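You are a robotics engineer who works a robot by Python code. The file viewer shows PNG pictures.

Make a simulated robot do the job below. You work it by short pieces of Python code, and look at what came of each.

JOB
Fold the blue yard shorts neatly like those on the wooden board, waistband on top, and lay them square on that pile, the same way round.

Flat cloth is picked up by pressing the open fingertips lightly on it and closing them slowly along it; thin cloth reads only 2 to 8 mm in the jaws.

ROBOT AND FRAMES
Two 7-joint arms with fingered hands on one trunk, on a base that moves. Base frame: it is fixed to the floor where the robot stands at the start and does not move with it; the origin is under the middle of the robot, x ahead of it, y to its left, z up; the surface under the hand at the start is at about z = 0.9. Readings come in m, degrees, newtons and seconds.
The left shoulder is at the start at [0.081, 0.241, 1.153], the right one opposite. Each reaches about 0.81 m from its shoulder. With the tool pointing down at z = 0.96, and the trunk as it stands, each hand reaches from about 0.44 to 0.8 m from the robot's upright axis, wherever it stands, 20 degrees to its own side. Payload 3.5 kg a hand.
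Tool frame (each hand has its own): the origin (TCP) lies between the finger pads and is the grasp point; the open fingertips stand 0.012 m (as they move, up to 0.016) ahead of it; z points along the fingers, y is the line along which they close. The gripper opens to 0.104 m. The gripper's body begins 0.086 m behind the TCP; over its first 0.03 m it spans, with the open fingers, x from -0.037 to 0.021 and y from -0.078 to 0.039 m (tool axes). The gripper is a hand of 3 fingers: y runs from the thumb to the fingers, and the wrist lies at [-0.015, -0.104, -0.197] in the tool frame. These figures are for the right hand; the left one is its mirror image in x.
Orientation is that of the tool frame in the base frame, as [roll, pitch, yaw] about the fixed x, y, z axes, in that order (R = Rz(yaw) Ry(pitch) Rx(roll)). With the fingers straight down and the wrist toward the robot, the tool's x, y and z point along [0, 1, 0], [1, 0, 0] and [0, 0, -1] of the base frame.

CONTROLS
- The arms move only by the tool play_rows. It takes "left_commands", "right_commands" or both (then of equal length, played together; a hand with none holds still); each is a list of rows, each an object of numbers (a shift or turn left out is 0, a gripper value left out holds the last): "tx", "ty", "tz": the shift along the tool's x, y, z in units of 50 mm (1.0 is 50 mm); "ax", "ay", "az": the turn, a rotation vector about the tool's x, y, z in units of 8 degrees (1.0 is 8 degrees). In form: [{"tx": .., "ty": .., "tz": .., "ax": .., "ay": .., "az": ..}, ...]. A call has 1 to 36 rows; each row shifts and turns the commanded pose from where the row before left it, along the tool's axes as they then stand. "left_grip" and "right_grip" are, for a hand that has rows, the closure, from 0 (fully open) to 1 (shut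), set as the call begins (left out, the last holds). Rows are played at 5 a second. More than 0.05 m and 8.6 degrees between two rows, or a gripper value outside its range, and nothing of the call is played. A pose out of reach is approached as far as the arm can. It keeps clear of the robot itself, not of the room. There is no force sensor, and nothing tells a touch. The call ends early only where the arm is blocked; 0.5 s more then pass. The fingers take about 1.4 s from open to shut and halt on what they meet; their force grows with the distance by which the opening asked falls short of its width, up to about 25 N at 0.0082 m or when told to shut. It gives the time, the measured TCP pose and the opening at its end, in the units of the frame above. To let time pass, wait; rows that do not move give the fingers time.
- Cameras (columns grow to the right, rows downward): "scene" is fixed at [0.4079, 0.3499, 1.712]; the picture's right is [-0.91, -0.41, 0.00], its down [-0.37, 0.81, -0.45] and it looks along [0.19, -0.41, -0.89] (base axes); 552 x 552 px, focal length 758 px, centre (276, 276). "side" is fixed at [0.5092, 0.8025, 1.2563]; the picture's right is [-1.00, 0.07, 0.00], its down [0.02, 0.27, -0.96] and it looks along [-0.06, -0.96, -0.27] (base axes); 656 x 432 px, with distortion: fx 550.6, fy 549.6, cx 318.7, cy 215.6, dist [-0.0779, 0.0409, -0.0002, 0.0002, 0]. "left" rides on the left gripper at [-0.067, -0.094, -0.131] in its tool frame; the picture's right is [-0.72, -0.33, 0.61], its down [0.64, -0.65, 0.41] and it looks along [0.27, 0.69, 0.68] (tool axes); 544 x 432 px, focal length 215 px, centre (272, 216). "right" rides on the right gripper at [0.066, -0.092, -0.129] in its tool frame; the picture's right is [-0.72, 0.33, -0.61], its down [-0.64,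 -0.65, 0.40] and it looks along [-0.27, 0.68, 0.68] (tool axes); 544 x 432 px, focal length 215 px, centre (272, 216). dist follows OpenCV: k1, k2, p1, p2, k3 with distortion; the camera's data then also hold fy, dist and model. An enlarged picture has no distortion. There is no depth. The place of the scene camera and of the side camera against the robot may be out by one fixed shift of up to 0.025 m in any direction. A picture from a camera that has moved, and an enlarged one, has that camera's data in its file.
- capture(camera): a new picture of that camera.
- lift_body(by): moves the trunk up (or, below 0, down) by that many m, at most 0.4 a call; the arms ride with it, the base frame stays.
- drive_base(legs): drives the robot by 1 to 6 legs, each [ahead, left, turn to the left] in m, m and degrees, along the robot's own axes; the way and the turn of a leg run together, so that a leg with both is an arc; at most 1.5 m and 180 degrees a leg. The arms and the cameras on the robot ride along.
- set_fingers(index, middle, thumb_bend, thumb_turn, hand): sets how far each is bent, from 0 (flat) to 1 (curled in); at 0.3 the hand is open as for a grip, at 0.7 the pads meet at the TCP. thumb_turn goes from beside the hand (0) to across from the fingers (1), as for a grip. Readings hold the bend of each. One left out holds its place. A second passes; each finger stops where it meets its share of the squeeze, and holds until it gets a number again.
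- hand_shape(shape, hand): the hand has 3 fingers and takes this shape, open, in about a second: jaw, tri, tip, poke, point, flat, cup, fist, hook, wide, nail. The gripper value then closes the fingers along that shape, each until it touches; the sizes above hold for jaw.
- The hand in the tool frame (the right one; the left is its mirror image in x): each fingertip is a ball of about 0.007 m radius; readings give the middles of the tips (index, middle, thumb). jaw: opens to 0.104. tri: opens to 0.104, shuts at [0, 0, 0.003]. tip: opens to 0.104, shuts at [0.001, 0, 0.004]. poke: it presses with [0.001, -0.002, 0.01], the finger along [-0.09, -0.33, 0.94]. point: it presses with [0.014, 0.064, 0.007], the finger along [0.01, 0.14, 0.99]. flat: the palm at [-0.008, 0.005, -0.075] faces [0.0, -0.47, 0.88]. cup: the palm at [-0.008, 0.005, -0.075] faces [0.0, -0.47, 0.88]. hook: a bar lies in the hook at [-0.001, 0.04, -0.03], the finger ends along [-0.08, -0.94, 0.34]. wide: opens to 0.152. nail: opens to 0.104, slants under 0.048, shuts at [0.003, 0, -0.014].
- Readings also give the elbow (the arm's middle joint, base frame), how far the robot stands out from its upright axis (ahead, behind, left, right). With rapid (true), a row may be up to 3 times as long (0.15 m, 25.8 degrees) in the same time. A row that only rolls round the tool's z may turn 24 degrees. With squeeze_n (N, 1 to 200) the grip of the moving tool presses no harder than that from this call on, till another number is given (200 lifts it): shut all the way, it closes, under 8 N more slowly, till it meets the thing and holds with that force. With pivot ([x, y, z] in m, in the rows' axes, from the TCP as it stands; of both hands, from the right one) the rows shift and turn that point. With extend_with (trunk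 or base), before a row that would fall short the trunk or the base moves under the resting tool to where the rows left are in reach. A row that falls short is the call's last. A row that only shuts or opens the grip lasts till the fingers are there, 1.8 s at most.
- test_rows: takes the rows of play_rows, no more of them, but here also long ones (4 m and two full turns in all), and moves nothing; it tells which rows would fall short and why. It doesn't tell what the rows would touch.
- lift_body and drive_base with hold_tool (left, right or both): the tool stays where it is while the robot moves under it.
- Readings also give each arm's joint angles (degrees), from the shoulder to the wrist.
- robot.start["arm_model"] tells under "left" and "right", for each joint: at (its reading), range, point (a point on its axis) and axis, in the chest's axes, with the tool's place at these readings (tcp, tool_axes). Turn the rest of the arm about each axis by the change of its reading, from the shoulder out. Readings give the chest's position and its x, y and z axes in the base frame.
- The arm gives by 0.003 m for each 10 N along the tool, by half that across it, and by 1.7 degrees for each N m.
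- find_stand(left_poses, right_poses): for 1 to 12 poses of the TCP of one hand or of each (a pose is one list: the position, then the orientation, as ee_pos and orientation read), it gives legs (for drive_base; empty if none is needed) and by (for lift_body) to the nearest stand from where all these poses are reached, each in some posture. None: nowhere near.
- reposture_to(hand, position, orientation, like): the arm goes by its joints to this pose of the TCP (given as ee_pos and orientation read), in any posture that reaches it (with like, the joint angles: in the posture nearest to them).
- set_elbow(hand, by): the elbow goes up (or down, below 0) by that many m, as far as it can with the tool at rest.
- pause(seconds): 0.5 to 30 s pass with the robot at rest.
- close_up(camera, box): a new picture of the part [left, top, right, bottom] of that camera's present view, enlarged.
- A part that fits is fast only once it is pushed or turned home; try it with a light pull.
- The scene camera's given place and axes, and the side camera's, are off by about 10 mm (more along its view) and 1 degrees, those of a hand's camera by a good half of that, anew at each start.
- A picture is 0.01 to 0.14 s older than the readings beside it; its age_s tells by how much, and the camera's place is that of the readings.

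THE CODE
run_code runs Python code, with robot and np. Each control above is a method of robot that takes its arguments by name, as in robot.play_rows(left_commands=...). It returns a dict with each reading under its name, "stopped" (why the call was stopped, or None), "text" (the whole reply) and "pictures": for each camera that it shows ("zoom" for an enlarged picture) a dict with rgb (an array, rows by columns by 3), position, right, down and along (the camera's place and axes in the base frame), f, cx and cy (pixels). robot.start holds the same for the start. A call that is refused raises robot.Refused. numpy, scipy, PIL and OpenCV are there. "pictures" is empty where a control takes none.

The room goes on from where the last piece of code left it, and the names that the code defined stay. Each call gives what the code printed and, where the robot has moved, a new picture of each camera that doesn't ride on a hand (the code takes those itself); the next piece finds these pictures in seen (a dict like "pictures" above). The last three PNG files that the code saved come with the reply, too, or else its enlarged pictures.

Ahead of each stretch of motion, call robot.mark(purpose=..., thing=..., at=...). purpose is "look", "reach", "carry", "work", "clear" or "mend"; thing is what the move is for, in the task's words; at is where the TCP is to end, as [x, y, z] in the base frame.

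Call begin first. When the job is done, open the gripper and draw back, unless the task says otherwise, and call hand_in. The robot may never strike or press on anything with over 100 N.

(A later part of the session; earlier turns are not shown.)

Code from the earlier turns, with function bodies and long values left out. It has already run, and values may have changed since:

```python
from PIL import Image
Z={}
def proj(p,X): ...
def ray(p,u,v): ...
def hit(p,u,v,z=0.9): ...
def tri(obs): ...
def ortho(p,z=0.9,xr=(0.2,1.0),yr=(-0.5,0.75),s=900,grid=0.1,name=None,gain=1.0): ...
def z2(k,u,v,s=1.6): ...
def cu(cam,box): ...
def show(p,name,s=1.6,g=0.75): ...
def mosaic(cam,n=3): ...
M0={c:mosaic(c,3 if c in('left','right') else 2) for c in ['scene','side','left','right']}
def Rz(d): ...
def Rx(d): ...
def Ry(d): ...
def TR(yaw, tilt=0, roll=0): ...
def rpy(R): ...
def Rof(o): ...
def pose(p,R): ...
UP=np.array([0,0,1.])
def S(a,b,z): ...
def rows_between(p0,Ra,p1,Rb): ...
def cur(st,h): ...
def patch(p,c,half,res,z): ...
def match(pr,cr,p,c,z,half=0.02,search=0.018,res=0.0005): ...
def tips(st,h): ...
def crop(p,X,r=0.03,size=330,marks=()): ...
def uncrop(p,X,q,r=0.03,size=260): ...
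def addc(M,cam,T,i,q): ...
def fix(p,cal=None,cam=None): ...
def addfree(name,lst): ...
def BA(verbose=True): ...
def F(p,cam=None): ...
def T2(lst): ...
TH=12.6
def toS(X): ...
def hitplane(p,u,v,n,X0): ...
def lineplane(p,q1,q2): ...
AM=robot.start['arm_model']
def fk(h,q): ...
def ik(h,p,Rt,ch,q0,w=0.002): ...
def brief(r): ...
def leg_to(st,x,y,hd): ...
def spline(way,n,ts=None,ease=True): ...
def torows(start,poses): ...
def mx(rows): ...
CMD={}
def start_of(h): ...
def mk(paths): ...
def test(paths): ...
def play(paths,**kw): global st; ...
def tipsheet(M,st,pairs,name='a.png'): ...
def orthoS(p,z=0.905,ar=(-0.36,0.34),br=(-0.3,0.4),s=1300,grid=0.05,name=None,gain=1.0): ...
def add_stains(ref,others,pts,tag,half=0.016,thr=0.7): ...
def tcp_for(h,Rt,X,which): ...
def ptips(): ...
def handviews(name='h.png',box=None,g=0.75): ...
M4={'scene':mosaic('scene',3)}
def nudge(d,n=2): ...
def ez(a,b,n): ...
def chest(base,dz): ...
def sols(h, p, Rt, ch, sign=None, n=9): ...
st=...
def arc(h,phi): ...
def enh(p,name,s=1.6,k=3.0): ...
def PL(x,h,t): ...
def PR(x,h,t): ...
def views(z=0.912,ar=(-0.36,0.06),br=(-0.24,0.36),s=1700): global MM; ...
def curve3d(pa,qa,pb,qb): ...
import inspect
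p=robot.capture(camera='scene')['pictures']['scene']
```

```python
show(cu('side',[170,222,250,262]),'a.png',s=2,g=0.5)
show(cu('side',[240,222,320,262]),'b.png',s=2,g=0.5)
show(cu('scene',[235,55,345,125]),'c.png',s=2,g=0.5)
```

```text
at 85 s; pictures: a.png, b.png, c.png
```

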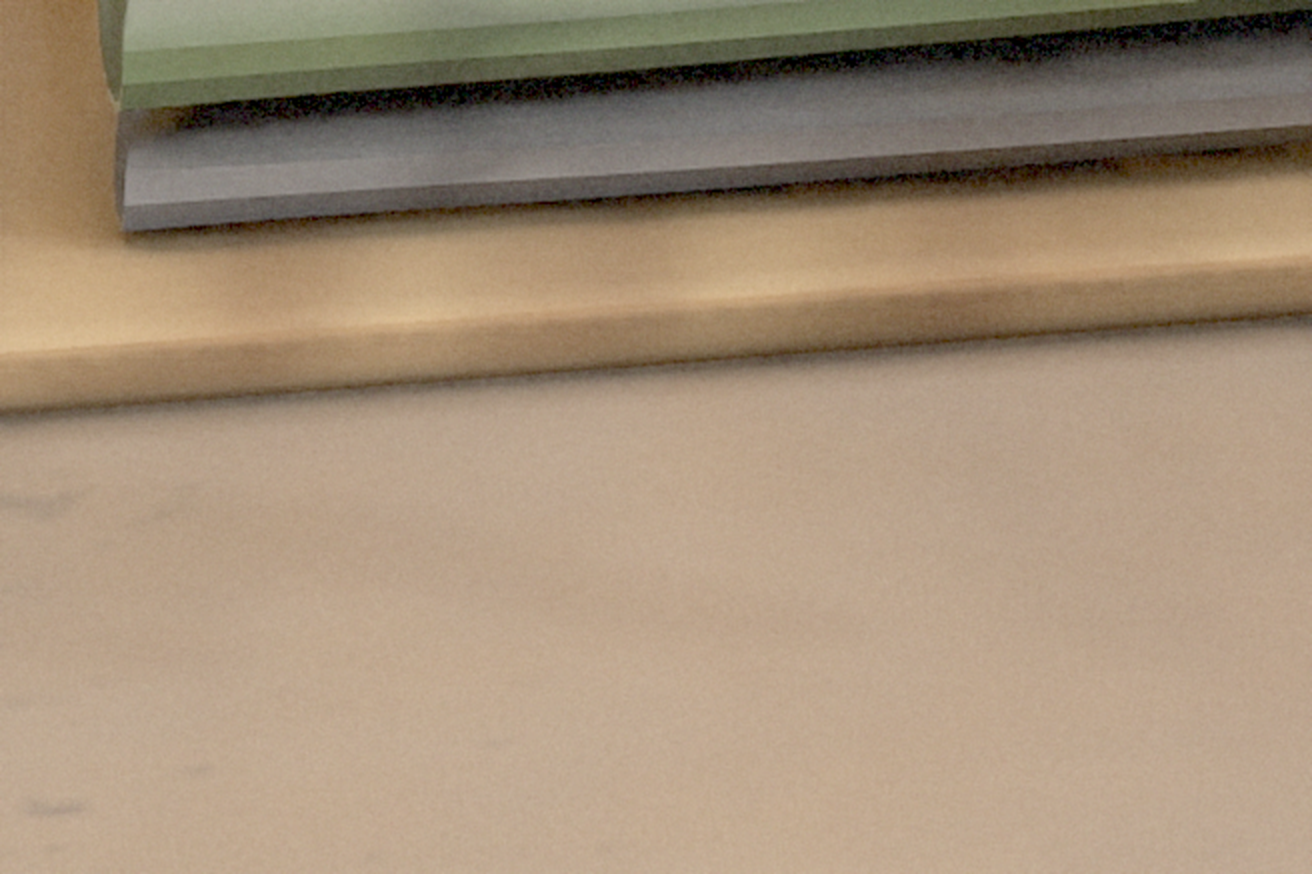

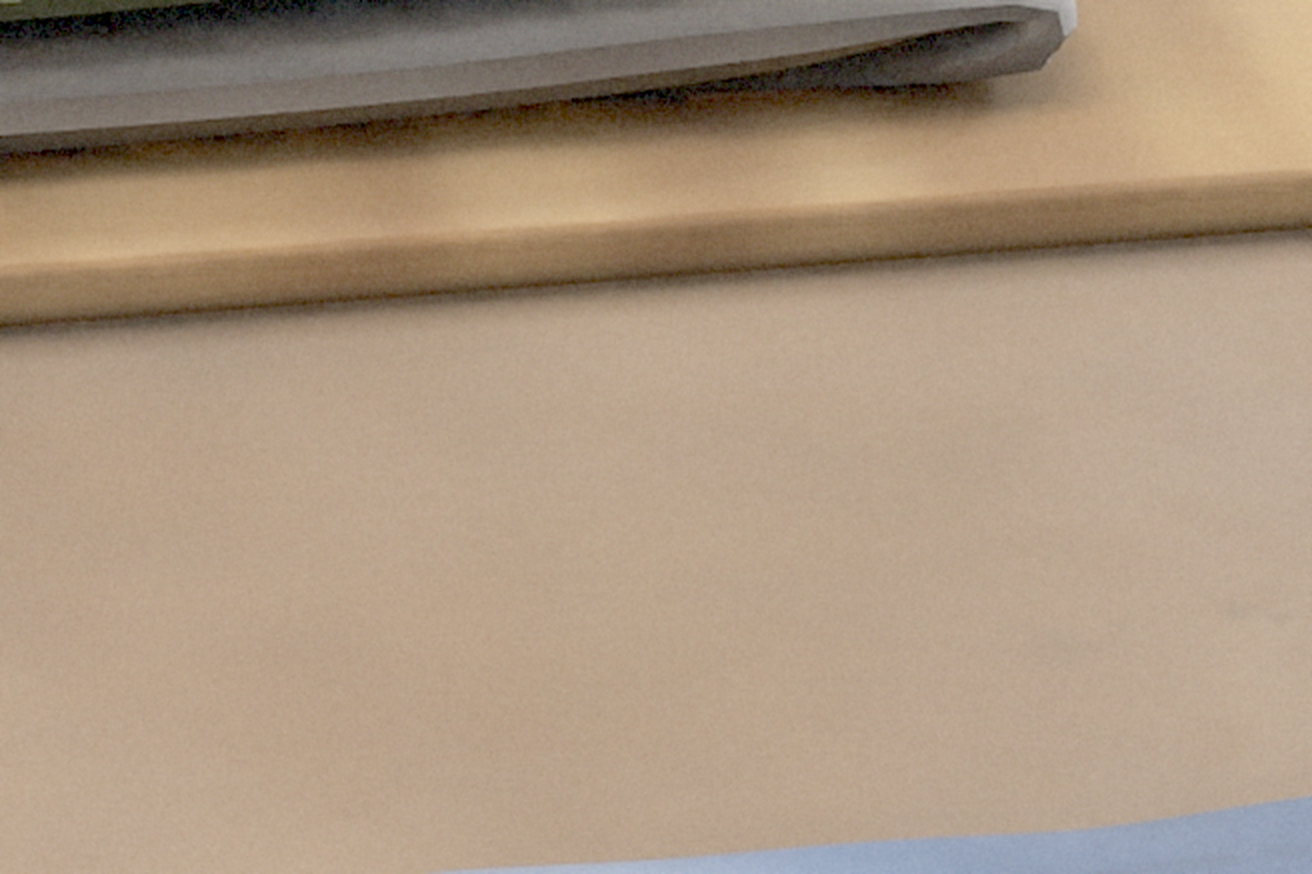

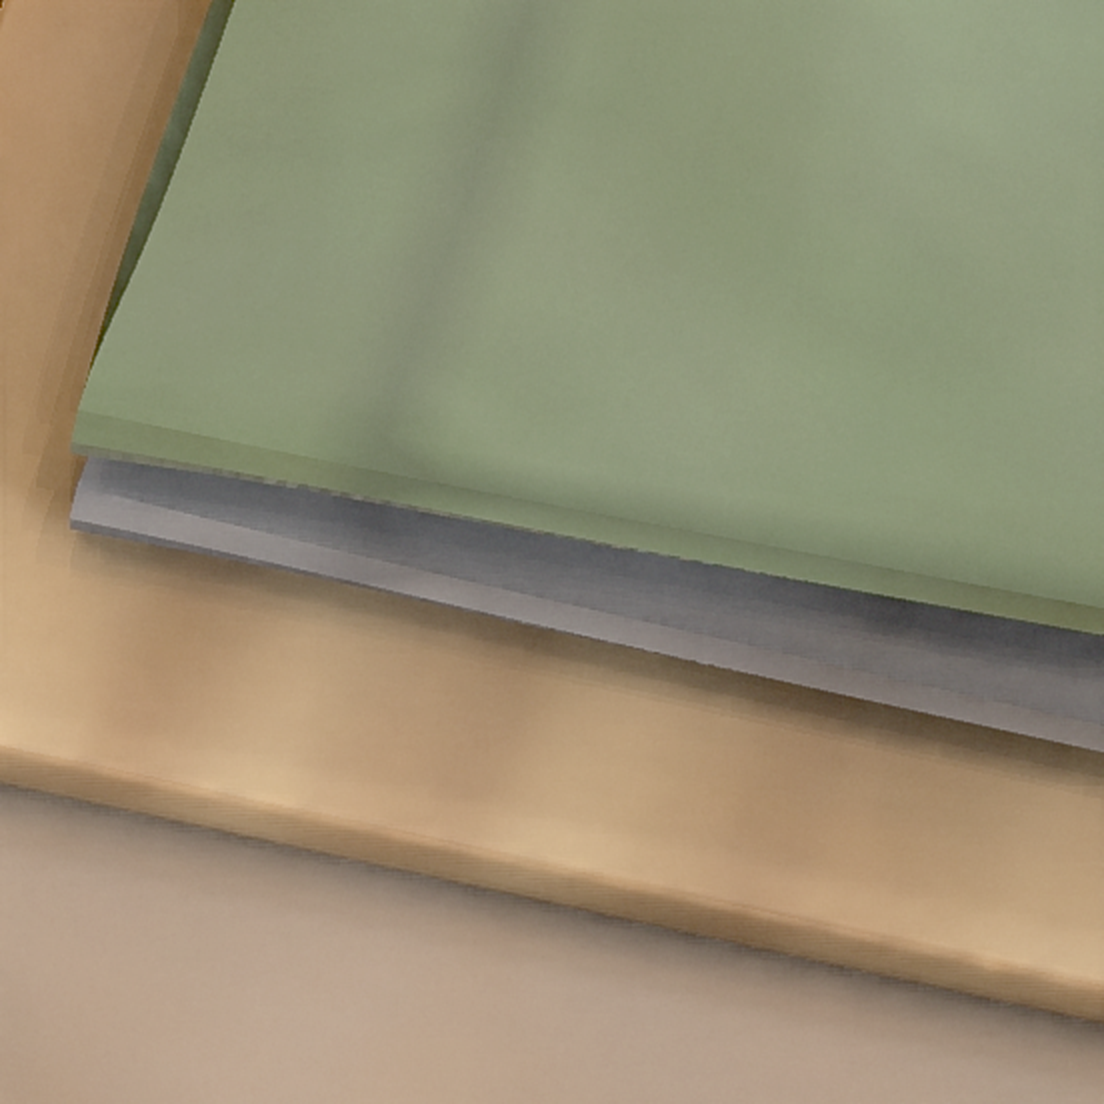

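```python
print(st['text'])
print(AM['left']['range'],AM['right']['range'])
p=robot.capture(camera='side')['pictures']['side']; show(p,'a.png',s=2,g=0.8)
show(MM['left'],'b.png',s=1,g=0.8)
ps=F(robot.capture(camera='scene')['pictures']['scene'])
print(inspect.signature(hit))
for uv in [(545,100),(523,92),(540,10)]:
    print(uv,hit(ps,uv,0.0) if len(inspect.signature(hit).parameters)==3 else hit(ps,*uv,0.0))
```

```text
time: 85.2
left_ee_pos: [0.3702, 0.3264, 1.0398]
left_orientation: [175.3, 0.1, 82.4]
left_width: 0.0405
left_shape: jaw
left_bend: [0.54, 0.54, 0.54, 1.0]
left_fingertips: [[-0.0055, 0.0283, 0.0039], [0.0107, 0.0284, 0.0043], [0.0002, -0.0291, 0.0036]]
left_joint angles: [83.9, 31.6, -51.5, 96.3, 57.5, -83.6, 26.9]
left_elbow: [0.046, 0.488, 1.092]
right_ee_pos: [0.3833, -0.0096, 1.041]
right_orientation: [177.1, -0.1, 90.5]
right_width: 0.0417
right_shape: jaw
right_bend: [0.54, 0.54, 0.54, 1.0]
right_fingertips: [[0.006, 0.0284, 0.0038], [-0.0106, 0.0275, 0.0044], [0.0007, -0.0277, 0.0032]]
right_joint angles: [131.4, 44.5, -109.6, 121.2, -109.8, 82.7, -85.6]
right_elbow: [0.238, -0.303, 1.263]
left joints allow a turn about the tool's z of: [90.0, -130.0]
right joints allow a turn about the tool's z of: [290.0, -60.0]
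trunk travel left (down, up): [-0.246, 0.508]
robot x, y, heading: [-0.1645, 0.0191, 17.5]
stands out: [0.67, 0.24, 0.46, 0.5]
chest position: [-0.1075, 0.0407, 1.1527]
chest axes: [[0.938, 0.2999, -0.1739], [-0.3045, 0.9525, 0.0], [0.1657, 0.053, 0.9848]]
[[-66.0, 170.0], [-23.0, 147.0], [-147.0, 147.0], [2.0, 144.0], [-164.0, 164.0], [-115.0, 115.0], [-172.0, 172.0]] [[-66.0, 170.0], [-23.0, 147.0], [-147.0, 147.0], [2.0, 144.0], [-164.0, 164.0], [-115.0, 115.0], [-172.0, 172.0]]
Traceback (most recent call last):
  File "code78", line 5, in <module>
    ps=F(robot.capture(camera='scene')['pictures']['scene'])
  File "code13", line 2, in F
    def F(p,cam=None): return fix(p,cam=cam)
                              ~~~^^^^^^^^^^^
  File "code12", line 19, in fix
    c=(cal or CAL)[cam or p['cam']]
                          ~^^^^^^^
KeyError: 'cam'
at 85 s; pictures: a.png, b.png
```

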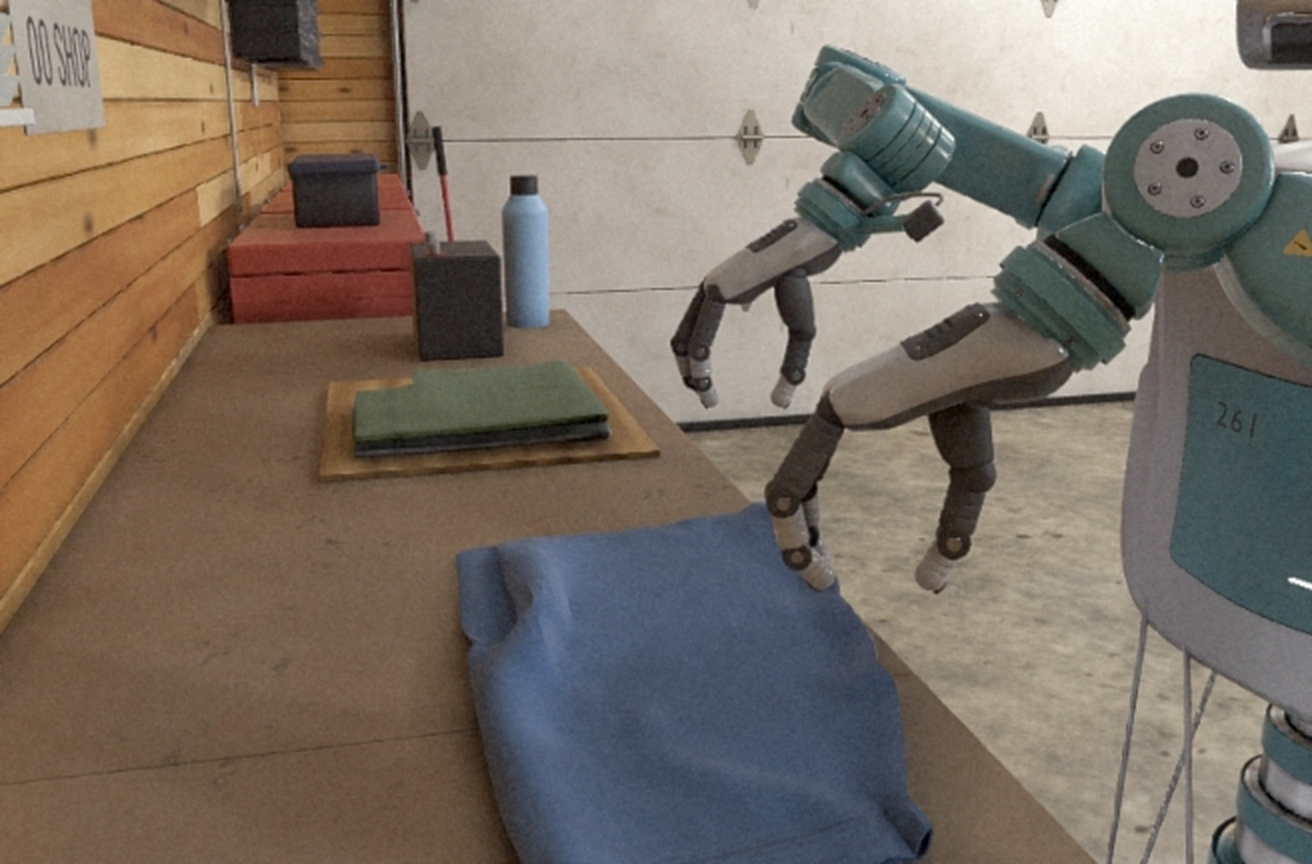

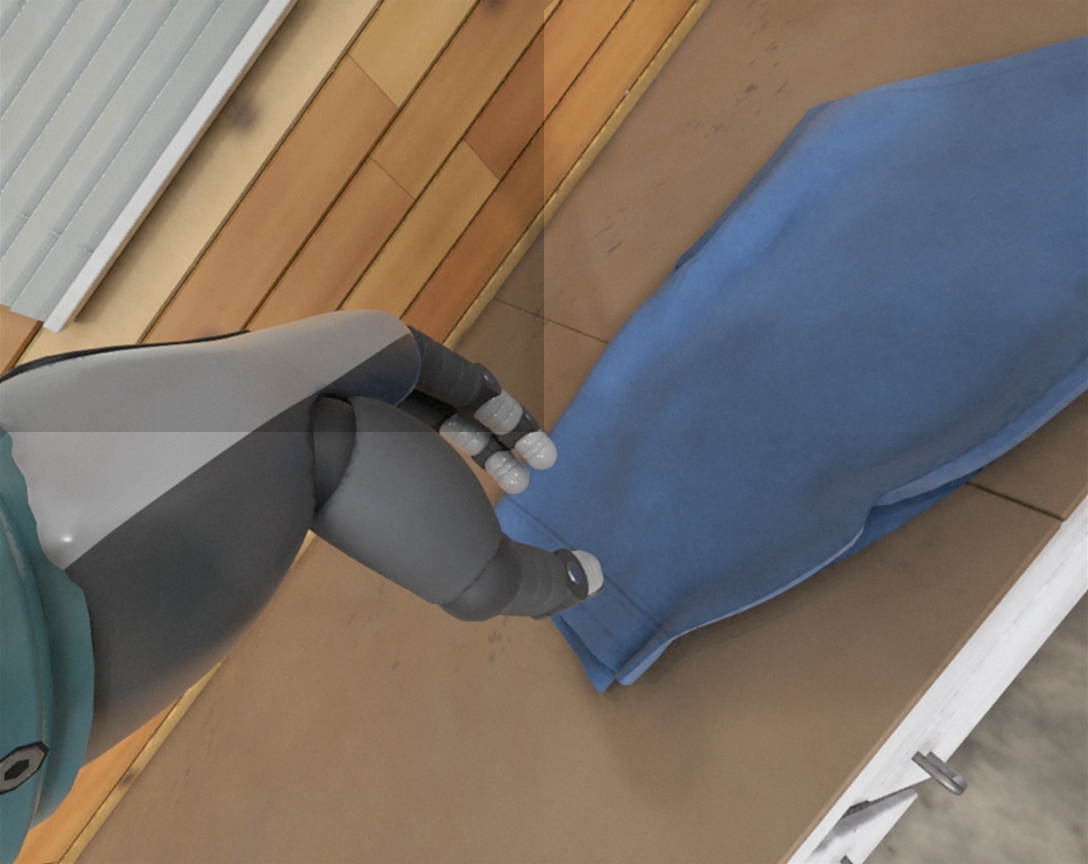

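```python
ps=F(robot.capture(camera='scene')['pictures']['scene'],'scene')
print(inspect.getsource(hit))
for uv in [(545,100),(523,92),(540,10)]:
    X=hit(ps,uv,0.0); print(uv,X.round(3),toS(X).round(3))
ims=[orthoS(F(p,c),z=0.0,ar=(-1.3,0.0),br=(-1.4,1.2),s=400,grid=0.2) for p,c in[(M0['left'],'left'),(MM['right'],'right'),(M0['side'],'side')]]
Image.fromarray(np.vstack([np.array(i) for i in ims])).save('a.png')
```

```text
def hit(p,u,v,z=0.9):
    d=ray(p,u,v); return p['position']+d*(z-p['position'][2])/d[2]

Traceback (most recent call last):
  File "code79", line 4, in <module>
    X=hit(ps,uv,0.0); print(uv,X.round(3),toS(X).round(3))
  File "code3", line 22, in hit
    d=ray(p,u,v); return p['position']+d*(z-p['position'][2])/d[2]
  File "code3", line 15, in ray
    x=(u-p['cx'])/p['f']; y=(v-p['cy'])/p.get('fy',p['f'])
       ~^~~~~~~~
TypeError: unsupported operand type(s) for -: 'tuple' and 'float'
at 85 s; pictures: none, as the robot has not moved
```

```python
for uv in [(545,100),(523,92),(540,10)]:
    X=hit(ps,*uv,0.0); print(uv,X.round(3),toS(X).round(3))
ims=[orthoS(F(p,c),z=0.0,ar=(-1.3,0.0),br=(-2.0,1.2),s=350,grid=0.2) for p,c in[(M0['left'],'left'),(MM['right'],'right')]]
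Image.fromarray(np.vstack([np.array(i) for i in ims])).save('a.png')
show(M0['left'],'b.png',s=1,g=0.8)
```

```text
(545, 100) [ 0.311 -1.278  0.   ] [-0.607 -1.342  0.   ]
(523, 92) [ 0.377 -1.279  0.   ] [-0.543 -1.357  0.   ]
(540, 10) [ 0.423 -1.613  0.   ] [-0.571 -1.693  0.   ]
at 85 s; pictures: a.png, b.png
```

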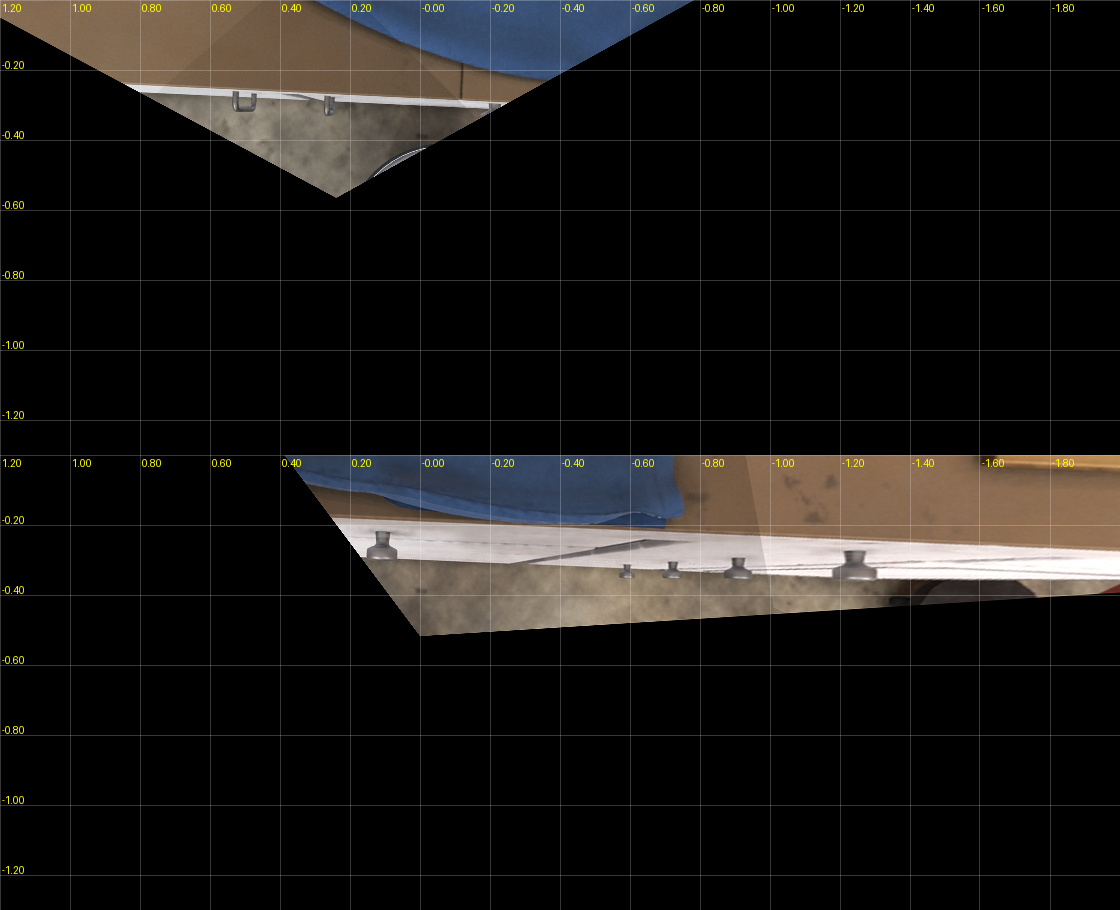

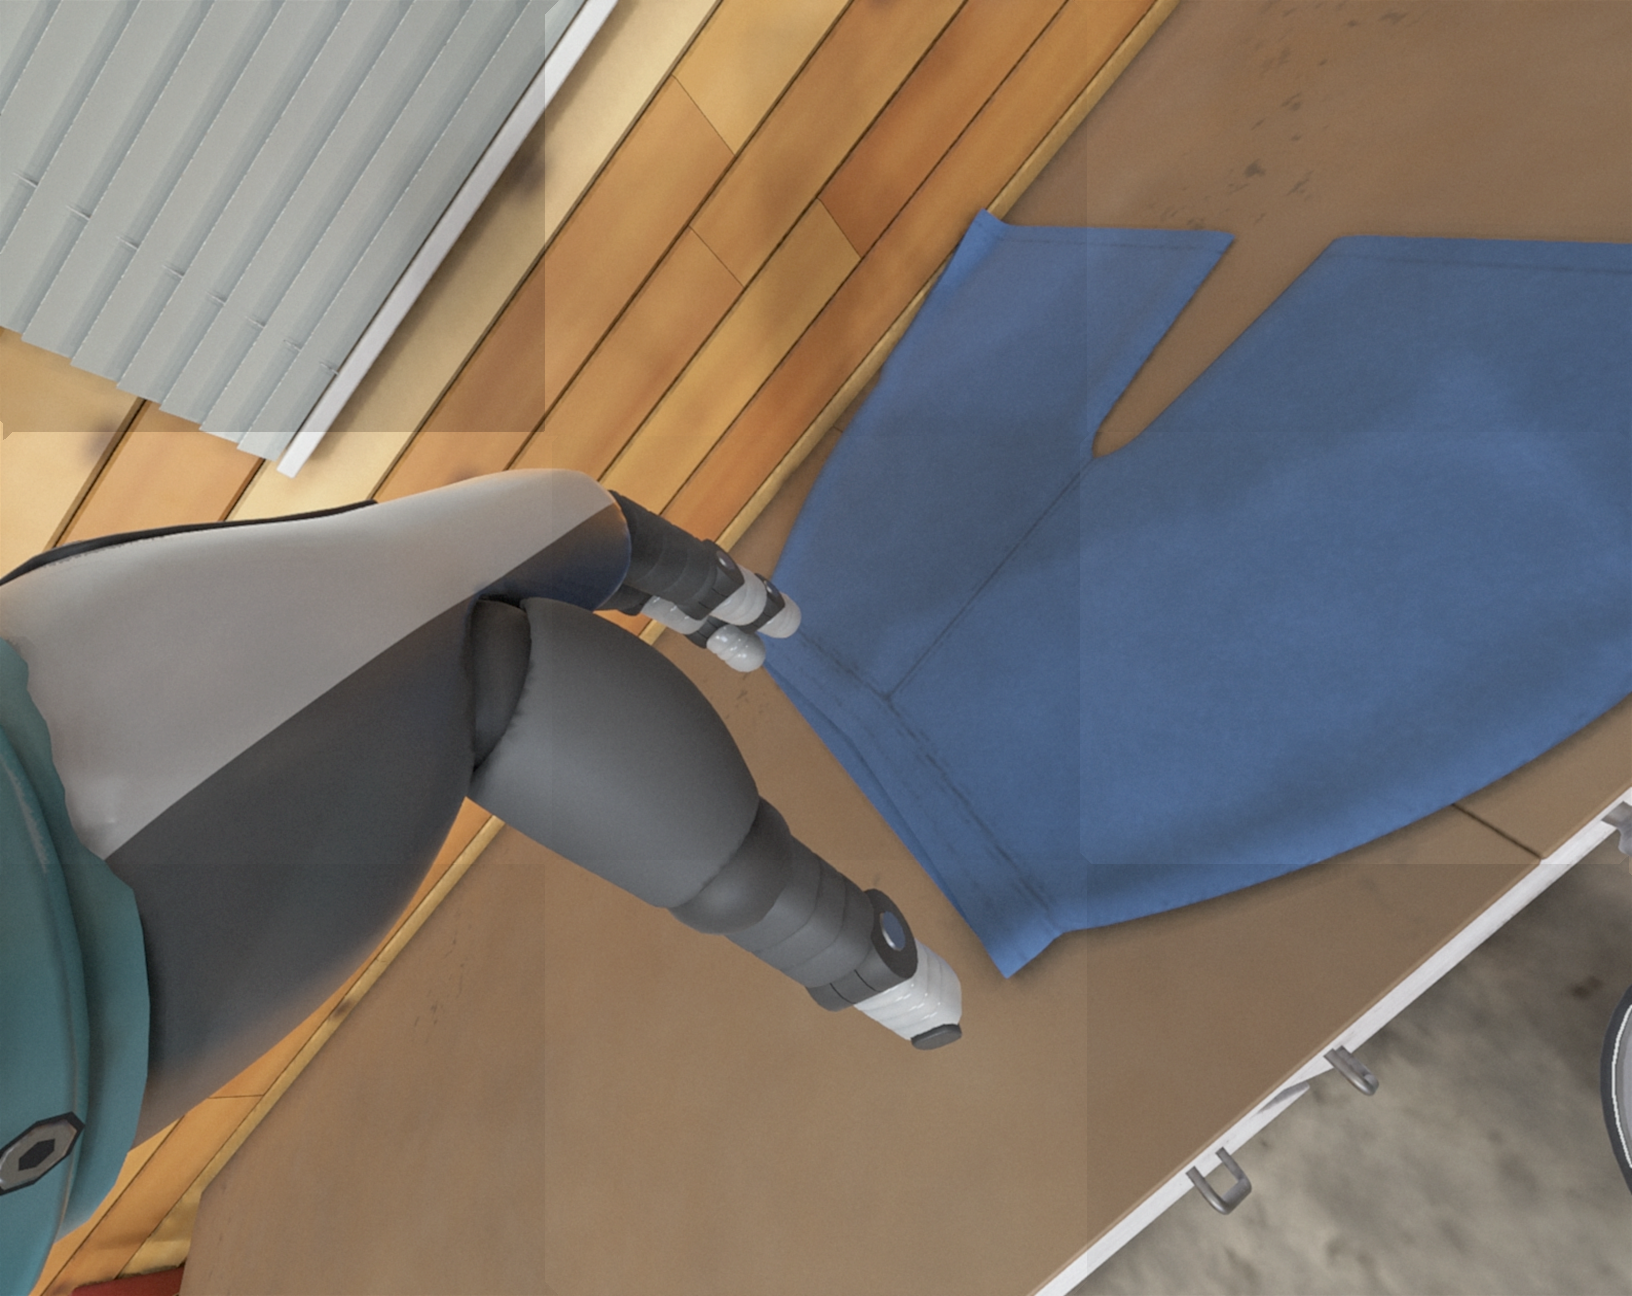

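```python
import time
gR=(S(-0.172,0.272,0.913),TR(TH-90+17,4.5)); gL=(S(-0.036,0.272,0.913),TR(TH-90-15,4.5))
def baseS(a,b,hd): p=S(a,b,0); return (p[0],p[1],hd)
t0=time.time()
for (a,b,hd,dz) in [(-0.64,0.45,TH-30,0),(-0.64,0.60,TH-30,0),(-0.64,0.45,TH-55,0),(-0.64,0.60,TH-55,0),(-0.62,0.70,TH-50,0),(-0.64,0.55,TH-10,0),(-0.62,0.55,TH-40,0.1),(-0.62,0.55,TH-40,-0.08)]:
    ch=chest(baseS(a,b,hd),dz)
    print((a,b,round(hd-TH),dz))
    print('   R1',sols('right',*gR,ch,1,n=7)[:1],' R0',sols('right',*gR,ch,0,n=7)[:1])
    print('   L0',sols('left',*gL,ch,0,n=7)[:1])
print(time.time()-t0)
```

```text
(-0.64, 0.45, -30, 0)
   R1 [(3, [108, -20, -110, 71, -105, 99, -47], [-0.39, 0.17, 1.18])]  R0 [(3, [108, -20, -110, 71, 75, -99, 133], [-0.39, 0.17, 1.18])]
   L0 [(49, [84, 33, -70, 66, 104, -66, -51], [-0.15, 0.61, 1.09])]
(-0.64, 0.6, -30, 0)
   R1 [(21, [108, 3, -110, 83, -115, 94, -56], [-0.42, 0.21, 1.18])]  R0 [(21, [108, 3, -110, 83, 65, -94, 124], [-0.42, 0.21, 1.18])]
   L0 []
(-0.64, 0.45, -55, 0)
   R1 []  R0 []
   L0 [(48, [74, 81, -70, 96, 115, -53, -47], [-0.12, 0.63, 1.13])]
(-0.64, 0.6, -55, 0)
   R1 [(-14, [91, -37, -90, 34, -140, 87, -89], [-0.5, 0.33, 1.12])]  R0 [(-14, [91, -37, -90, 34, 40, -87, 91], [-0.5, 0.33, 1.12])]
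   L0 [(57, [82, 53, -70, 73, 103, -58, -39], [-0.1, 0.64, 1.1])]
(-0.62, 0.7, -50, 0)
   R1 [(10, [93, -13, -90, 54, -138, 88, -88], [-0.5, 0.33, 1.12])]  R0 [(10, [93, -13, -90, 54, 42, -88, 92], [-0.5, 0.33, 1.12])]
   L0 [(34, [95, 21, -90, 36, 120, -55, -51], [-0.13, 0.62, 1.13])]
(-0.64, 0.55, -10, 0)
   R1 [(17, [124, 17, -130, 107, -99, 88, -33], [-0.34, 0.18, 1.26])]  R0 [(17, [124, 17, -130, 107, 81, -88, 147], [-0.34, 0.18, 1.26])]
   L0 []
(-0.62, 0.55, -40, 0.1)
   R1 [(6, [71, -17, -90, 53, -151, 94, -74], [-0.47, 0.26, 1.15])]  R0 [(6, [71, -17, -90, 53, 29, -94, 106], [-0.47, 0.26, 1.15])]
   L0 [(34, [77, 21, -90, 36, 125, -52, -68], [-0.17, 0.59, 1.18])]
(-0.62, 0.55, -40, -0.08)
   R1 [(8, [131, -15, -110, 82, -95, 93, -55], [-0.42, 0.21, 1.19])]  R0 [(8, [131, -15, -110, 82, 85, -93, 125], [-0.42, 0.21, 1.19])]
   L0 [(51, [109, 43, -90, 81, 113, -57, -33], [-0.08, 0.65, 1.09])]
2.162139654159546
at 85 s; pictures: none, as the robot has not moved
```

```python
PH=10.3; P0=np.array([0.484,-0.312,0]); U=Rz(PH)@np.array([1,0,0.]); V=Rz(PH)@np.array([0,1,0.])
def Pq(u,v,z): return P0+u*U+v*V+z*UP
def toP(X): X=np.asarray(X); return np.array([(X-P0)@U,(X-P0)@V,X[2]])
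def baseP(u,v,hd): p=Pq(u,v,0); return (p[0],p[1],hd)
# sign of roll: which leans the right wrist outward (to -y)?
print((TR(0,0,20)@np.array([0,0,-0.1])).round(3))
for ub,dz in [(-0.47,0.0),(-0.47,0.1),(-0.44,0.15),(-0.44,0.25)]:
    ch=chest(baseP(ub,-0.08,PH),dz); print('base u',ub,'dz',dz)
    for u,z,tl in [(0.22,1.40,45),(0.22,1.40,20),(0.01,1.19,25),(0.01,1.19,5),(0.245,0.96,0),(0.245,0.96,-15)]:
        r=(Pq(u,-0.15,z),TR(PH,tl,22)); l=(Pq(u,-0.014,z),TR(PH,tl,-10))
        f=lambda s:(s[0][0],s[0][1]) if s else None
        print('  ',u,z,tl,'R1',f(sols('right',*r,ch,1,n=7)),'R0',f(sols('right',*r,ch,0,n=7)),'L',f(sols('left',*l,ch,0,n=7)))
```

```text
[ 0.    -0.034  0.094]
base u -0.47 dz 0.0
   0.22 1.4 45 R1 (39, [125, 21, -70, 68, -125, 54, -126]) R0 (44, [125, 21, -70, 68, 55, -54, 54]) L (38, [127, 15, -70, 65, 46, -64, 53])
   0.22 1.4 20 R1 None R0 None L None
   0.01 1.19 25 R1 (12, [152, 43, -110, 132, -117, 59, -72]) R0 (12, [152, 43, -110, 132, 63, -59, 108]) L (16, [137, 36, -90, 128, 64, -83, 98])
   0.01 1.19 5 R1 (28, [136, 41, -90, 116, -93, 71, -92]) R0 (28, [136, 41, -90, 116, 87, -71, 88]) L (32, [138, 33, -90, 111, 88, -81, 84])
   0.245 0.96 0 R1 (42, [98, 19, -90, 58, -102, 48, -129]) R0 (42, [98, 19, -90, 58, 78, -48, 51]) L (35, [100, 12, -90, 53, 70, -57, 51])
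   0.245 0.96 -15 R1 None R0 None L None
base u -0.47 dz 0.1
   0.22 1.4 45 R1 (36, [128, 24, -110, 74, -128, 30, -95]) R0 (49, [117, 26, -90, 74, 48, -39, 72]) L (43, [118, 20, -90, 73, 43, -52, 71])
   0.22 1.4 20 R1 (28, [123, 10, -90, 37, -87, 56, -144]) R0 (33, [123, 10, -90, 38, 93, -56, 36]) L (23, [124, 0, -90, 26, 85, -63, 31])
   0.01 1.19 25 R1 (11, [140, 35, -130, 133, -146, 52, -49]) R0 (11, [140, 35, -130, 133, 34, -52, 131]) L (14, [145, 23, -130, 130, 47, -58, 127])
   0.01 1.19 5 R1 (25, [128, 40, -110, 119, -107, 54, -84]) R0 (25, [128, 40, -110, 119, 73, -54, 96]) L (29, [131, 31, -110, 115, 77, -64, 92])
   0.245 0.96 0 R1 None R0 None L None
   0.245 0.96 -15 R1 None R0 None L None
base u -0.44 dz 0.15
   0.22 1.4 45 R1 (21, [108, 30, -90, 84, -143, 41, -98]) R0 (53, [108, 30, -90, 84, 37, -41, 82]) L (47, [110, 24, -90, 83, 34, -55, 79])
   0.22 1.4 20 R1 (42, [115, 19, -90, 58, -97, 53, -130]) R0 (42, [115, 19, -90, 58, 83, -53, 50]) L (35, [117, 12, -90, 53, 75, -62, 48])
   0.01 1.19 25 R1 (8, [109, 43, -110, 136, -154, 67, -62]) R0 (8, [127, 35, -130, 136, 23, -59, 136]) L (10, [133, 23, -130, 134, 37, -66, 133])
   0.01 1.19 5 R1 (20, [117, 41, -110, 124, -119, 55, -77]) R0 (20, [117, 41, -110, 124, 61, -55, 103]) L (23, [120, 32, -110, 121, 66, -65, 100])
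   0.245 0.96 0 R1 None R0 None L None
   0.245 0.96 -15 R1 None R0 None L None
base u -0.44 dz 0.25
   0.22 1.4 45 R1 (2, [82, 30, -70, 90, -162, 45, -104]) R0 (54, [96, 32, -90, 90, 17, -41, 94]) L (50, [97, 27, -90, 90, 18, -56, 88])
   0.22 1.4 20 R1 (48, [105, 25, -90, 72, -113, 47, -118]) R0 (48, [105, 25, -90, 72, 67, -47, 62]) L (42, [106, 19, -90, 69, 61, -58, 61])
   0.01 1.19 25 R1 (-11, [87, 43, -110, 132, -175, 68, -61]) R0 (12, [105, 35, -130, 132, 4, -67, 137]) L (14, [110, 23, -130, 130, 18, -77, 134])
   0.01 1.19 5 R1 (20, [99, 41, -110, 124, -140, 56, -70]) R0 (20, [99, 41, -110, 124, 40, -56, 110]) L (23, [102, 33, -110, 121, 46, -68, 106])
   0.245 0.96 0 R1 None R0 None L None
   0.245 0.96 -15 R1 None R0 None L None
at 85 s; pictures: none, as the robot has not moved
```

```python
dR,dL=25,10
gR=(S(-0.170,0.272,0.913),TR(TH-90+dR,4.5)); gL=(S(-0.038,0.272,0.913),TR(TH-90-dL,4.5))
res=[]
for a in [-0.63,-0.60]:
  for b in [0.45,0.52,0.59]:
    for hd in [-20,-30,-40]:
        ch=chest(baseS(a,b,TH+hd),0.0)
        r=sols('right',*gR,ch,1,n=7)[:1]; l=sols('left',*gL,ch,0,n=7)[:1]
        if r and l: res.append((min(r[0][0],l[0][0]),a,b,hd,r[0],l[0]))
for x in sorted(res,reverse=True)[:8]: print(x)
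print([ (b,round(float((0.3255-np.array([0.9864,0.1644])@S(-0.62,b,0)[:2])),3)) for b in (0.45,0.6)])
```

```text
(23, -0.63, 0.59, -30, (23, [108, 6, -110, 90, -118, 92, -58], [-0.42, 0.19, 1.19]), (27, [95, 4, -90, 30, 121, -58, -55], [-0.18, 0.6, 1.13]))
(21, -0.6, 0.59, -30, (21, [109, 10, -110, 99, -118, 94, -54], [-0.4, 0.17, 1.19]), (34, [94, 11, -90, 48, 113, -52, -43], [-0.13, 0.63, 1.12]))
(19, -0.6, 0.59, -40, (19, [109, -4, -110, 87, -117, 89, -61], [-0.43, 0.2, 1.19]), (55, [94, 32, -90, 69, 106, -48, -31], [-0.09, 0.65, 1.13]))
(19, -0.63, 0.52, -30, (19, [109, -4, -110, 87, -113, 95, -52], [-0.4, 0.17, 1.19]), (47, [94, 24, -90, 59, 115, -53, -45], [-0.14, 0.63, 1.12]))
(18, -0.6, 0.52, -30, (18, [110, -1, -110, 96, -113, 97, -47], [-0.38, 0.15, 1.2]), (50, [94, 27, -90, 70, 109, -50, -36], [-0.11, 0.64, 1.12]))
(17, -0.6, 0.52, -20, (17, [129, 1, -130, 107, -97, 80, -34], [-0.34, 0.19, 1.28]), (29, [94, 6, -90, 49, 116, -55, -48], [-0.16, 0.62, 1.12]))
(17, -0.63, 0.52, -20, (17, [126, -1, -130, 99, -97, 79, -40], [-0.37, 0.19, 1.27]), (21, [95, -2, -90, 28, 123, -61, -61], [-0.2, 0.58, 1.12]))
(15, -0.63, 0.59, -40, (15, [108, -8, -110, 76, -116, 87, -66], [-0.45, 0.22, 1.18]), (52, [94, 29, -90, 59, 112, -51, -40], [-0.12, 0.64, 1.13]))
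[(0.45, 0.34), (0.6, 0.348)]
at 85 s; pictures: none, as the robot has not moved
```

```python
def asif(ps,bn):
    bc=st['robot x, y, heading']; Rr=Rz(bc[2]-bn[2])
    return [(np.array([bc[0],bc[1],0])+Rr@(p-np.array([bn[0],bn[1],0])),Rr@R) for p,R in ps]
BG=baseS(-0.62,0.56,TH-33); BP=baseP(-0.46,-0.08,PH)
def pair(c,yaw,tilt,k=1.0,sp=0.132):
    # c: middle between the TCPs; yaw: way the fingers' side faces; k: 0 = as pinched (splayed), 1 = as hanging (leaning)
    n=Rz(yaw)@np.array([0,1,0.])
    return {'left':(c+n*sp/2,TR(yaw-dL*(1-k),tilt,-dL*k)),'right':(c-n*sp/2,TR(yaw+dR*(1-k),tilt,dR*k))}
seq1=[pair(S(-0.104,0.272,0.98),TH-90,4.5,0),pair(S(-0.104,0.272,0.913),TH-90,4.5,0),pair(S(-0.104,0.25,0.97),TH-90,4.5,0.3),pair(S(-0.104,0.18,1.10),TH-90,8,0.8),
      pair(S(-0.104,0.14,1.20),TH-88,15,0.9),pair(S(-0.11,0.13,1.32),TH-80,30,0.9),pair(S(-0.12,0.15,1.41),TH-60,45,0.9)]
seq2=[pair(Pq(0.22,-0.08,1.41),PH,45,0.9),pair(Pq(0.12,-0.08,1.30),PH,25,0.9),pair(Pq(0.01,-0.08,1.19),PH,5,0.9),pair(Pq(0.13,-0.08,1.08),PH,0,0.9),pair(Pq(0.245,-0.08,0.96),PH,0,0.9)]
CMD.clear()
test({h:asif([s[h] for s in seq1],BG)+asif([s[h] for s in seq2],BP) for h in('left','right')})
for h in('left','right'):
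    q=st[h+'_joint angles']
    for s_,b_ in [(s,BG) for s in seq1]+[(s,BP) for s in seq2]:
        q,e,ea,el=ik(h,*s_[h],chest(b_,0),q); print(h,np.round(q).astype(int),round(e,3),round(ea,1),toS(el).round(2))
```

```text
{'left_commands': (np.float64(0.1662), np.float64(41.9)), 'right_commands': (np.float64(0.206), np.float64(27.0))}
left hand would fall short: row 4, 5, 6, 7 (row 4: the arm is stretched; short by 0.053 m and 3.0 degrees; another posture of the arm reaches the last pose; with extend_with the robot looks for a place from which the rows are in reach)
left fingertips at the last pose, as now bent (base frame): [[0.517, 0.296, 0.958], [0.512, 0.312, 0.955], [0.461, 0.285, 0.958]]
right fingertips at the last pose, as now bent (base frame): [[0.552, 0.184, 0.958], [0.557, 0.17, 0.951], [0.5, 0.159, 0.956]]
left [ 83  16 -47  59  78 -77 -35] 0.0 0.0 [-0.14  0.61  1.08]
left [ 77  16 -49  58  78 -71 -40] 0.0 0.0 [-0.15  0.62  1.05]
left [ 85  12 -50  50  80 -74 -35] 0.0 0.0 [-0.15  0.59  1.09]
left [107  -7 -34  11  72 -75 -41] 0.01 3.3 [-0.21  0.51  1.21]
left [114  -9 -31  11  73 -69 -35] 0.024 7.4 [-0.22  0.51  1.25]
left [122  -8 -28  11  74 -62 -28] 0.016 4.9 [-0.23  0.53  1.29]
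left [116   2 -35  52  52 -61  13] 0.0 0.0 [-0.19  0.56  1.26]
left [117   8 -44  65  29 -75  39] 0.0 0.0 [-0.32 -0.25  1.26]
left [117  21 -57  92  53 -95  60] 0.0 0.0 [-0.32 -0.19  1.25]
left [124  31 -73 113  81 -95  83] 0.0 0.0 [-0.35 -0.14  1.27]
left [112  27 -84  93  71 -78  69] 0.0 0.0 [-0.32 -0.16  1.21]
left [ 99  14 -87  58  66 -59  52] 0.0 0.0 [-0.3  -0.23  1.15]
right [ 121   -1 -110   89 -105   91  -59] 0.0 0.0 [-0.43  0.19  1.25]
right [ 113   -3 -114   89 -111   89  -54] 0.0 0.0 [-0.41  0.19  1.21]
right [ 120    3 -112   93 -108   89  -48] 0.0 0.0 [-0.43  0.17  1.24]
right [ 134   12 -110   95 -104   91  -45] 0.0 0.0 [-0.49  0.14  1.31]
right [ 142   15 -110   88 -105   93  -57] 0.0 0.0 [-0.52  0.15  1.35]
right [ 148   17 -105   84 -115   91  -76] 0.0 0.0 [-0.55  0.15  1.37]
right [ 147   28  -94   89 -127   76  -94] 0.0 0.0 [-0.59  0.11  1.36]
right [ 134   24  -85   68 -112   45 -124] 0.0 0.0 [-0.39 -0.85  1.32]
right [ 134   35  -84   96 -105   64 -109] 0.0 0.0 [-0.41 -0.9   1.3 ]
right [131  42 -84 118 -94  74 -94] 0.0 0.0 [-0.42 -0.93  1.28]
right [ 115   35  -91   97 -101   61 -108] 0.0 0.0 [-0.37 -0.9   1.22]
right [  99   20  -92   61  -99   46 -130] 0.0 0.0 [-0.33 -0.83  1.15]
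at 85 s; pictures: scene, side
```

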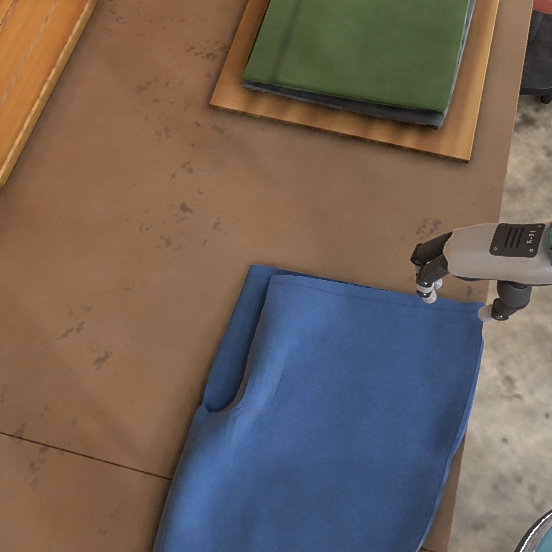

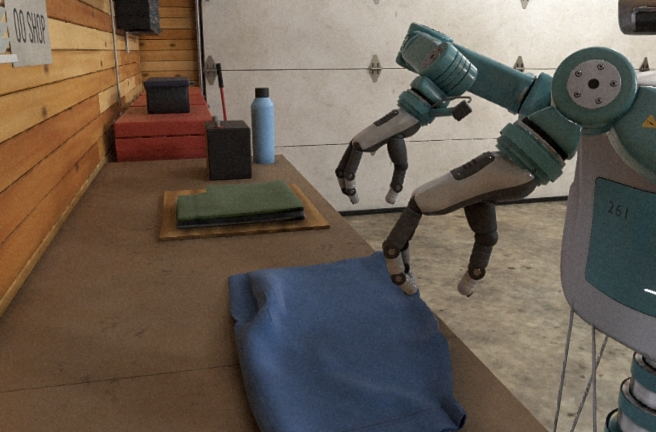

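```python
BG=baseS(-0.61,0.52,TH-36)
seq1=[pair(S(-0.104,0.272,0.98),TH-90,4.5,0),pair(S(-0.104,0.272,0.913),TH-90,4.5,0),pair(S(-0.104,0.25,0.97),TH-90,4.5,0.3),pair(S(-0.104,0.19,1.10),TH-90,12,0.8),
      pair(S(-0.104,0.16,1.20),TH-90,22,0.9),pair(S(-0.105,0.15,1.32),TH-85,35,0.9),pair(S(-0.11,0.15,1.41),TH-65,45,0.9)]
test({h:asif([s[h] for s in seq1],BG)+asif([s[h] for s in seq2],BP) for h in('left','right')})
for h in('left','right'):
    q=st[h+'_joint angles']
    for s_,b_ in [(s,BG) for s in seq1]:
        q,e,ea,el=ik(h,*s_[h],chest(b_,0),q); print(h,np.round(q).astype(int),round(e,3),round(ea,1),toS(el).round(2))
# the hands' way during the drive
leg=leg_to(st,*BG); print(leg)
x0,y0,h0=st['robot x, y, heading']
for h in('left','right'):
    loc=Rz(-h0)@(cur(st,h)[0]-np.array([x0,y0,0]))
    print(h,toS(np.array([BG[0],BG[1],0])+Rz(BG[2])@loc).round(3))
```

```text
{'left_commands': (np.float64(0.1662), np.float64(38.9)), 'right_commands': (np.float64(0.2577), np.float64(29.0))}
every row is in reach
left fingertips at the last pose, as now bent (base frame): [[0.517, 0.296, 0.958], [0.512, 0.312, 0.955], [0.461, 0.285, 0.958]]
right fingertips at the last pose, as now bent (base frame): [[0.551, 0.184, 0.958], [0.557, 0.17, 0.951], [0.5, 0.159, 0.956]]
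left [ 77  30 -46  77  81 -78 -28] 0.0 0.0 [-0.12  0.62  1.07]
left [ 71  30 -48  77  80 -71 -32] 0.0 0.0 [-0.13  0.63  1.04]
left [ 79  27 -49  71  82 -75 -26] 0.0 0.0 [-0.12  0.6   1.07]
left [ 95  16 -48  53  87 -77 -23] 0.0 0.0 [-0.13  0.54  1.15]
left [106  10 -44  39  91 -75 -27] 0.0 0.0 [-0.14  0.52  1.2 ]
left [115   9 -41  36  92 -68 -23] 0.0 0.0 [-0.15  0.52  1.25]
left [116  17 -43  63  67 -61  14] 0.0 0.0 [-0.14  0.56  1.25]
right [ 120   -9 -108   87 -103   93  -57] 0.0 0.0 [-0.42  0.18  1.25]
right [ 111  -11 -111   86 -111   92  -53] 0.0 0.0 [-0.4   0.18  1.2 ]
right [ 119   -5 -109   91 -107   92  -45] 0.0 0.0 [-0.42  0.15  1.24]
right [ 136    1 -110   94 -102   94  -39] 0.0 0.0 [-0.47  0.15  1.32]
right [ 146    1 -111   89 -102   97  -49] 0.0 0.0 [-0.5   0.17  1.36]
right [ 153    3 -107   82 -111   97  -68] 0.0 0.0 [-0.53  0.18  1.39]
right [ 150   17  -95   86 -125   82  -88] 0.0 0.0 [-0.57  0.12  1.38]
[0.040802666506582735, 0.5333080100915494, -40.9]
left [-0.045  0.273  1.04 ]
right [-0.307  0.063  1.041]
at 85 s; pictures: scene, side
```

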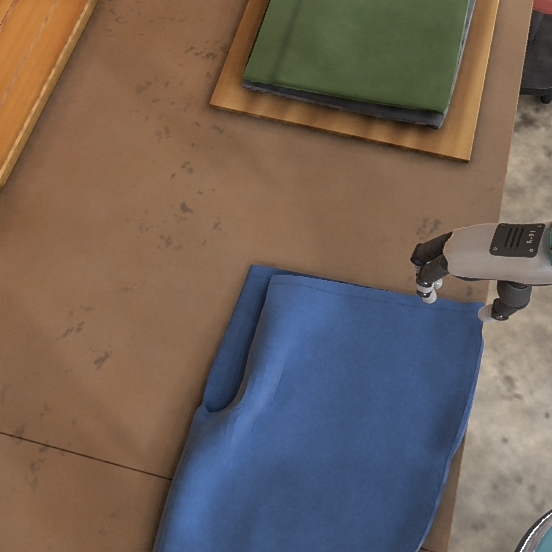

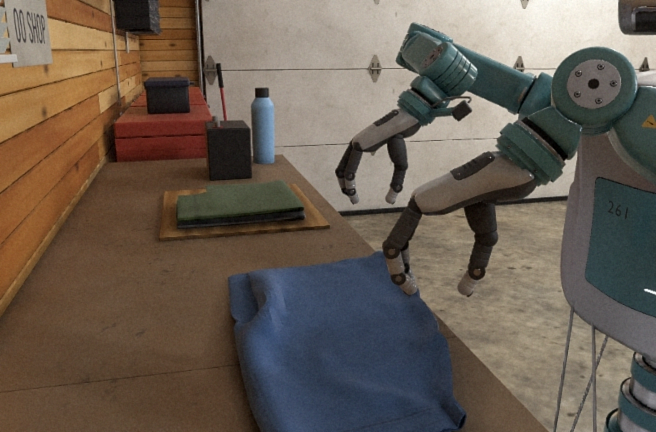

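```python
BG=baseS(-0.612,0.53,TH-35)
robot.mark(purpose='reach',thing='waistband of the blue yard shorts',at=[round(float(x),3) for x in S(-0.045,0.29,1.04)])
st=robot.drive_base(legs=[leg_to(st,*BG)]); CMD.clear(); brief(st); print(BG, st['stands out'])
MM={c:mosaic(c,2) for c in['left','right']}
orthoS(F(MM['left']),z=0.908,ar=(-0.28,0.06),br=(0.1,0.38),s=2800,grid=0.02,gain=1.3,name='b.png')
orthoS(F(MM['right']),z=0.908,ar=(-0.28,0.06),br=(0.1,0.38),s=2800,grid=0.02,gain=1.3,name='c.png')
show(MM['left'],'a.png',s=1,g=0.8)
```

```text
t 88.6 stopped None base [-0.1062, 0.5645, -22.4] chest [-0.0466, 0.5387, 1.1528]
  left S [-0.0433  0.3026  1.0398] [175.2, 0.0, 42.6] w 0.0405 bend [0.54, 0.54, 0.54, 1.0] q [83.9, 31.6, -51.6, 96.5, 57.3, -83.7, 27.2] elb [0.359, 0.782, 1.092]
  right S [-0.3022  0.0879  1.0406] [177.0, -0.2, 50.5] w 0.0417 bend [0.54, 0.54, 0.54, 1.0] q [131.3, 44.5, -109.7, 121.3, -109.9, 82.6, -85.6] elb [-0.003, 0.053, 1.2631]
(np.float64(-0.10187697624668102), np.float64(0.547732220092852), -22.4) [0.67, 0.24, 0.46, 0.5]
at 89 s; pictures: scene, side, b.png, c.png, a.png
```

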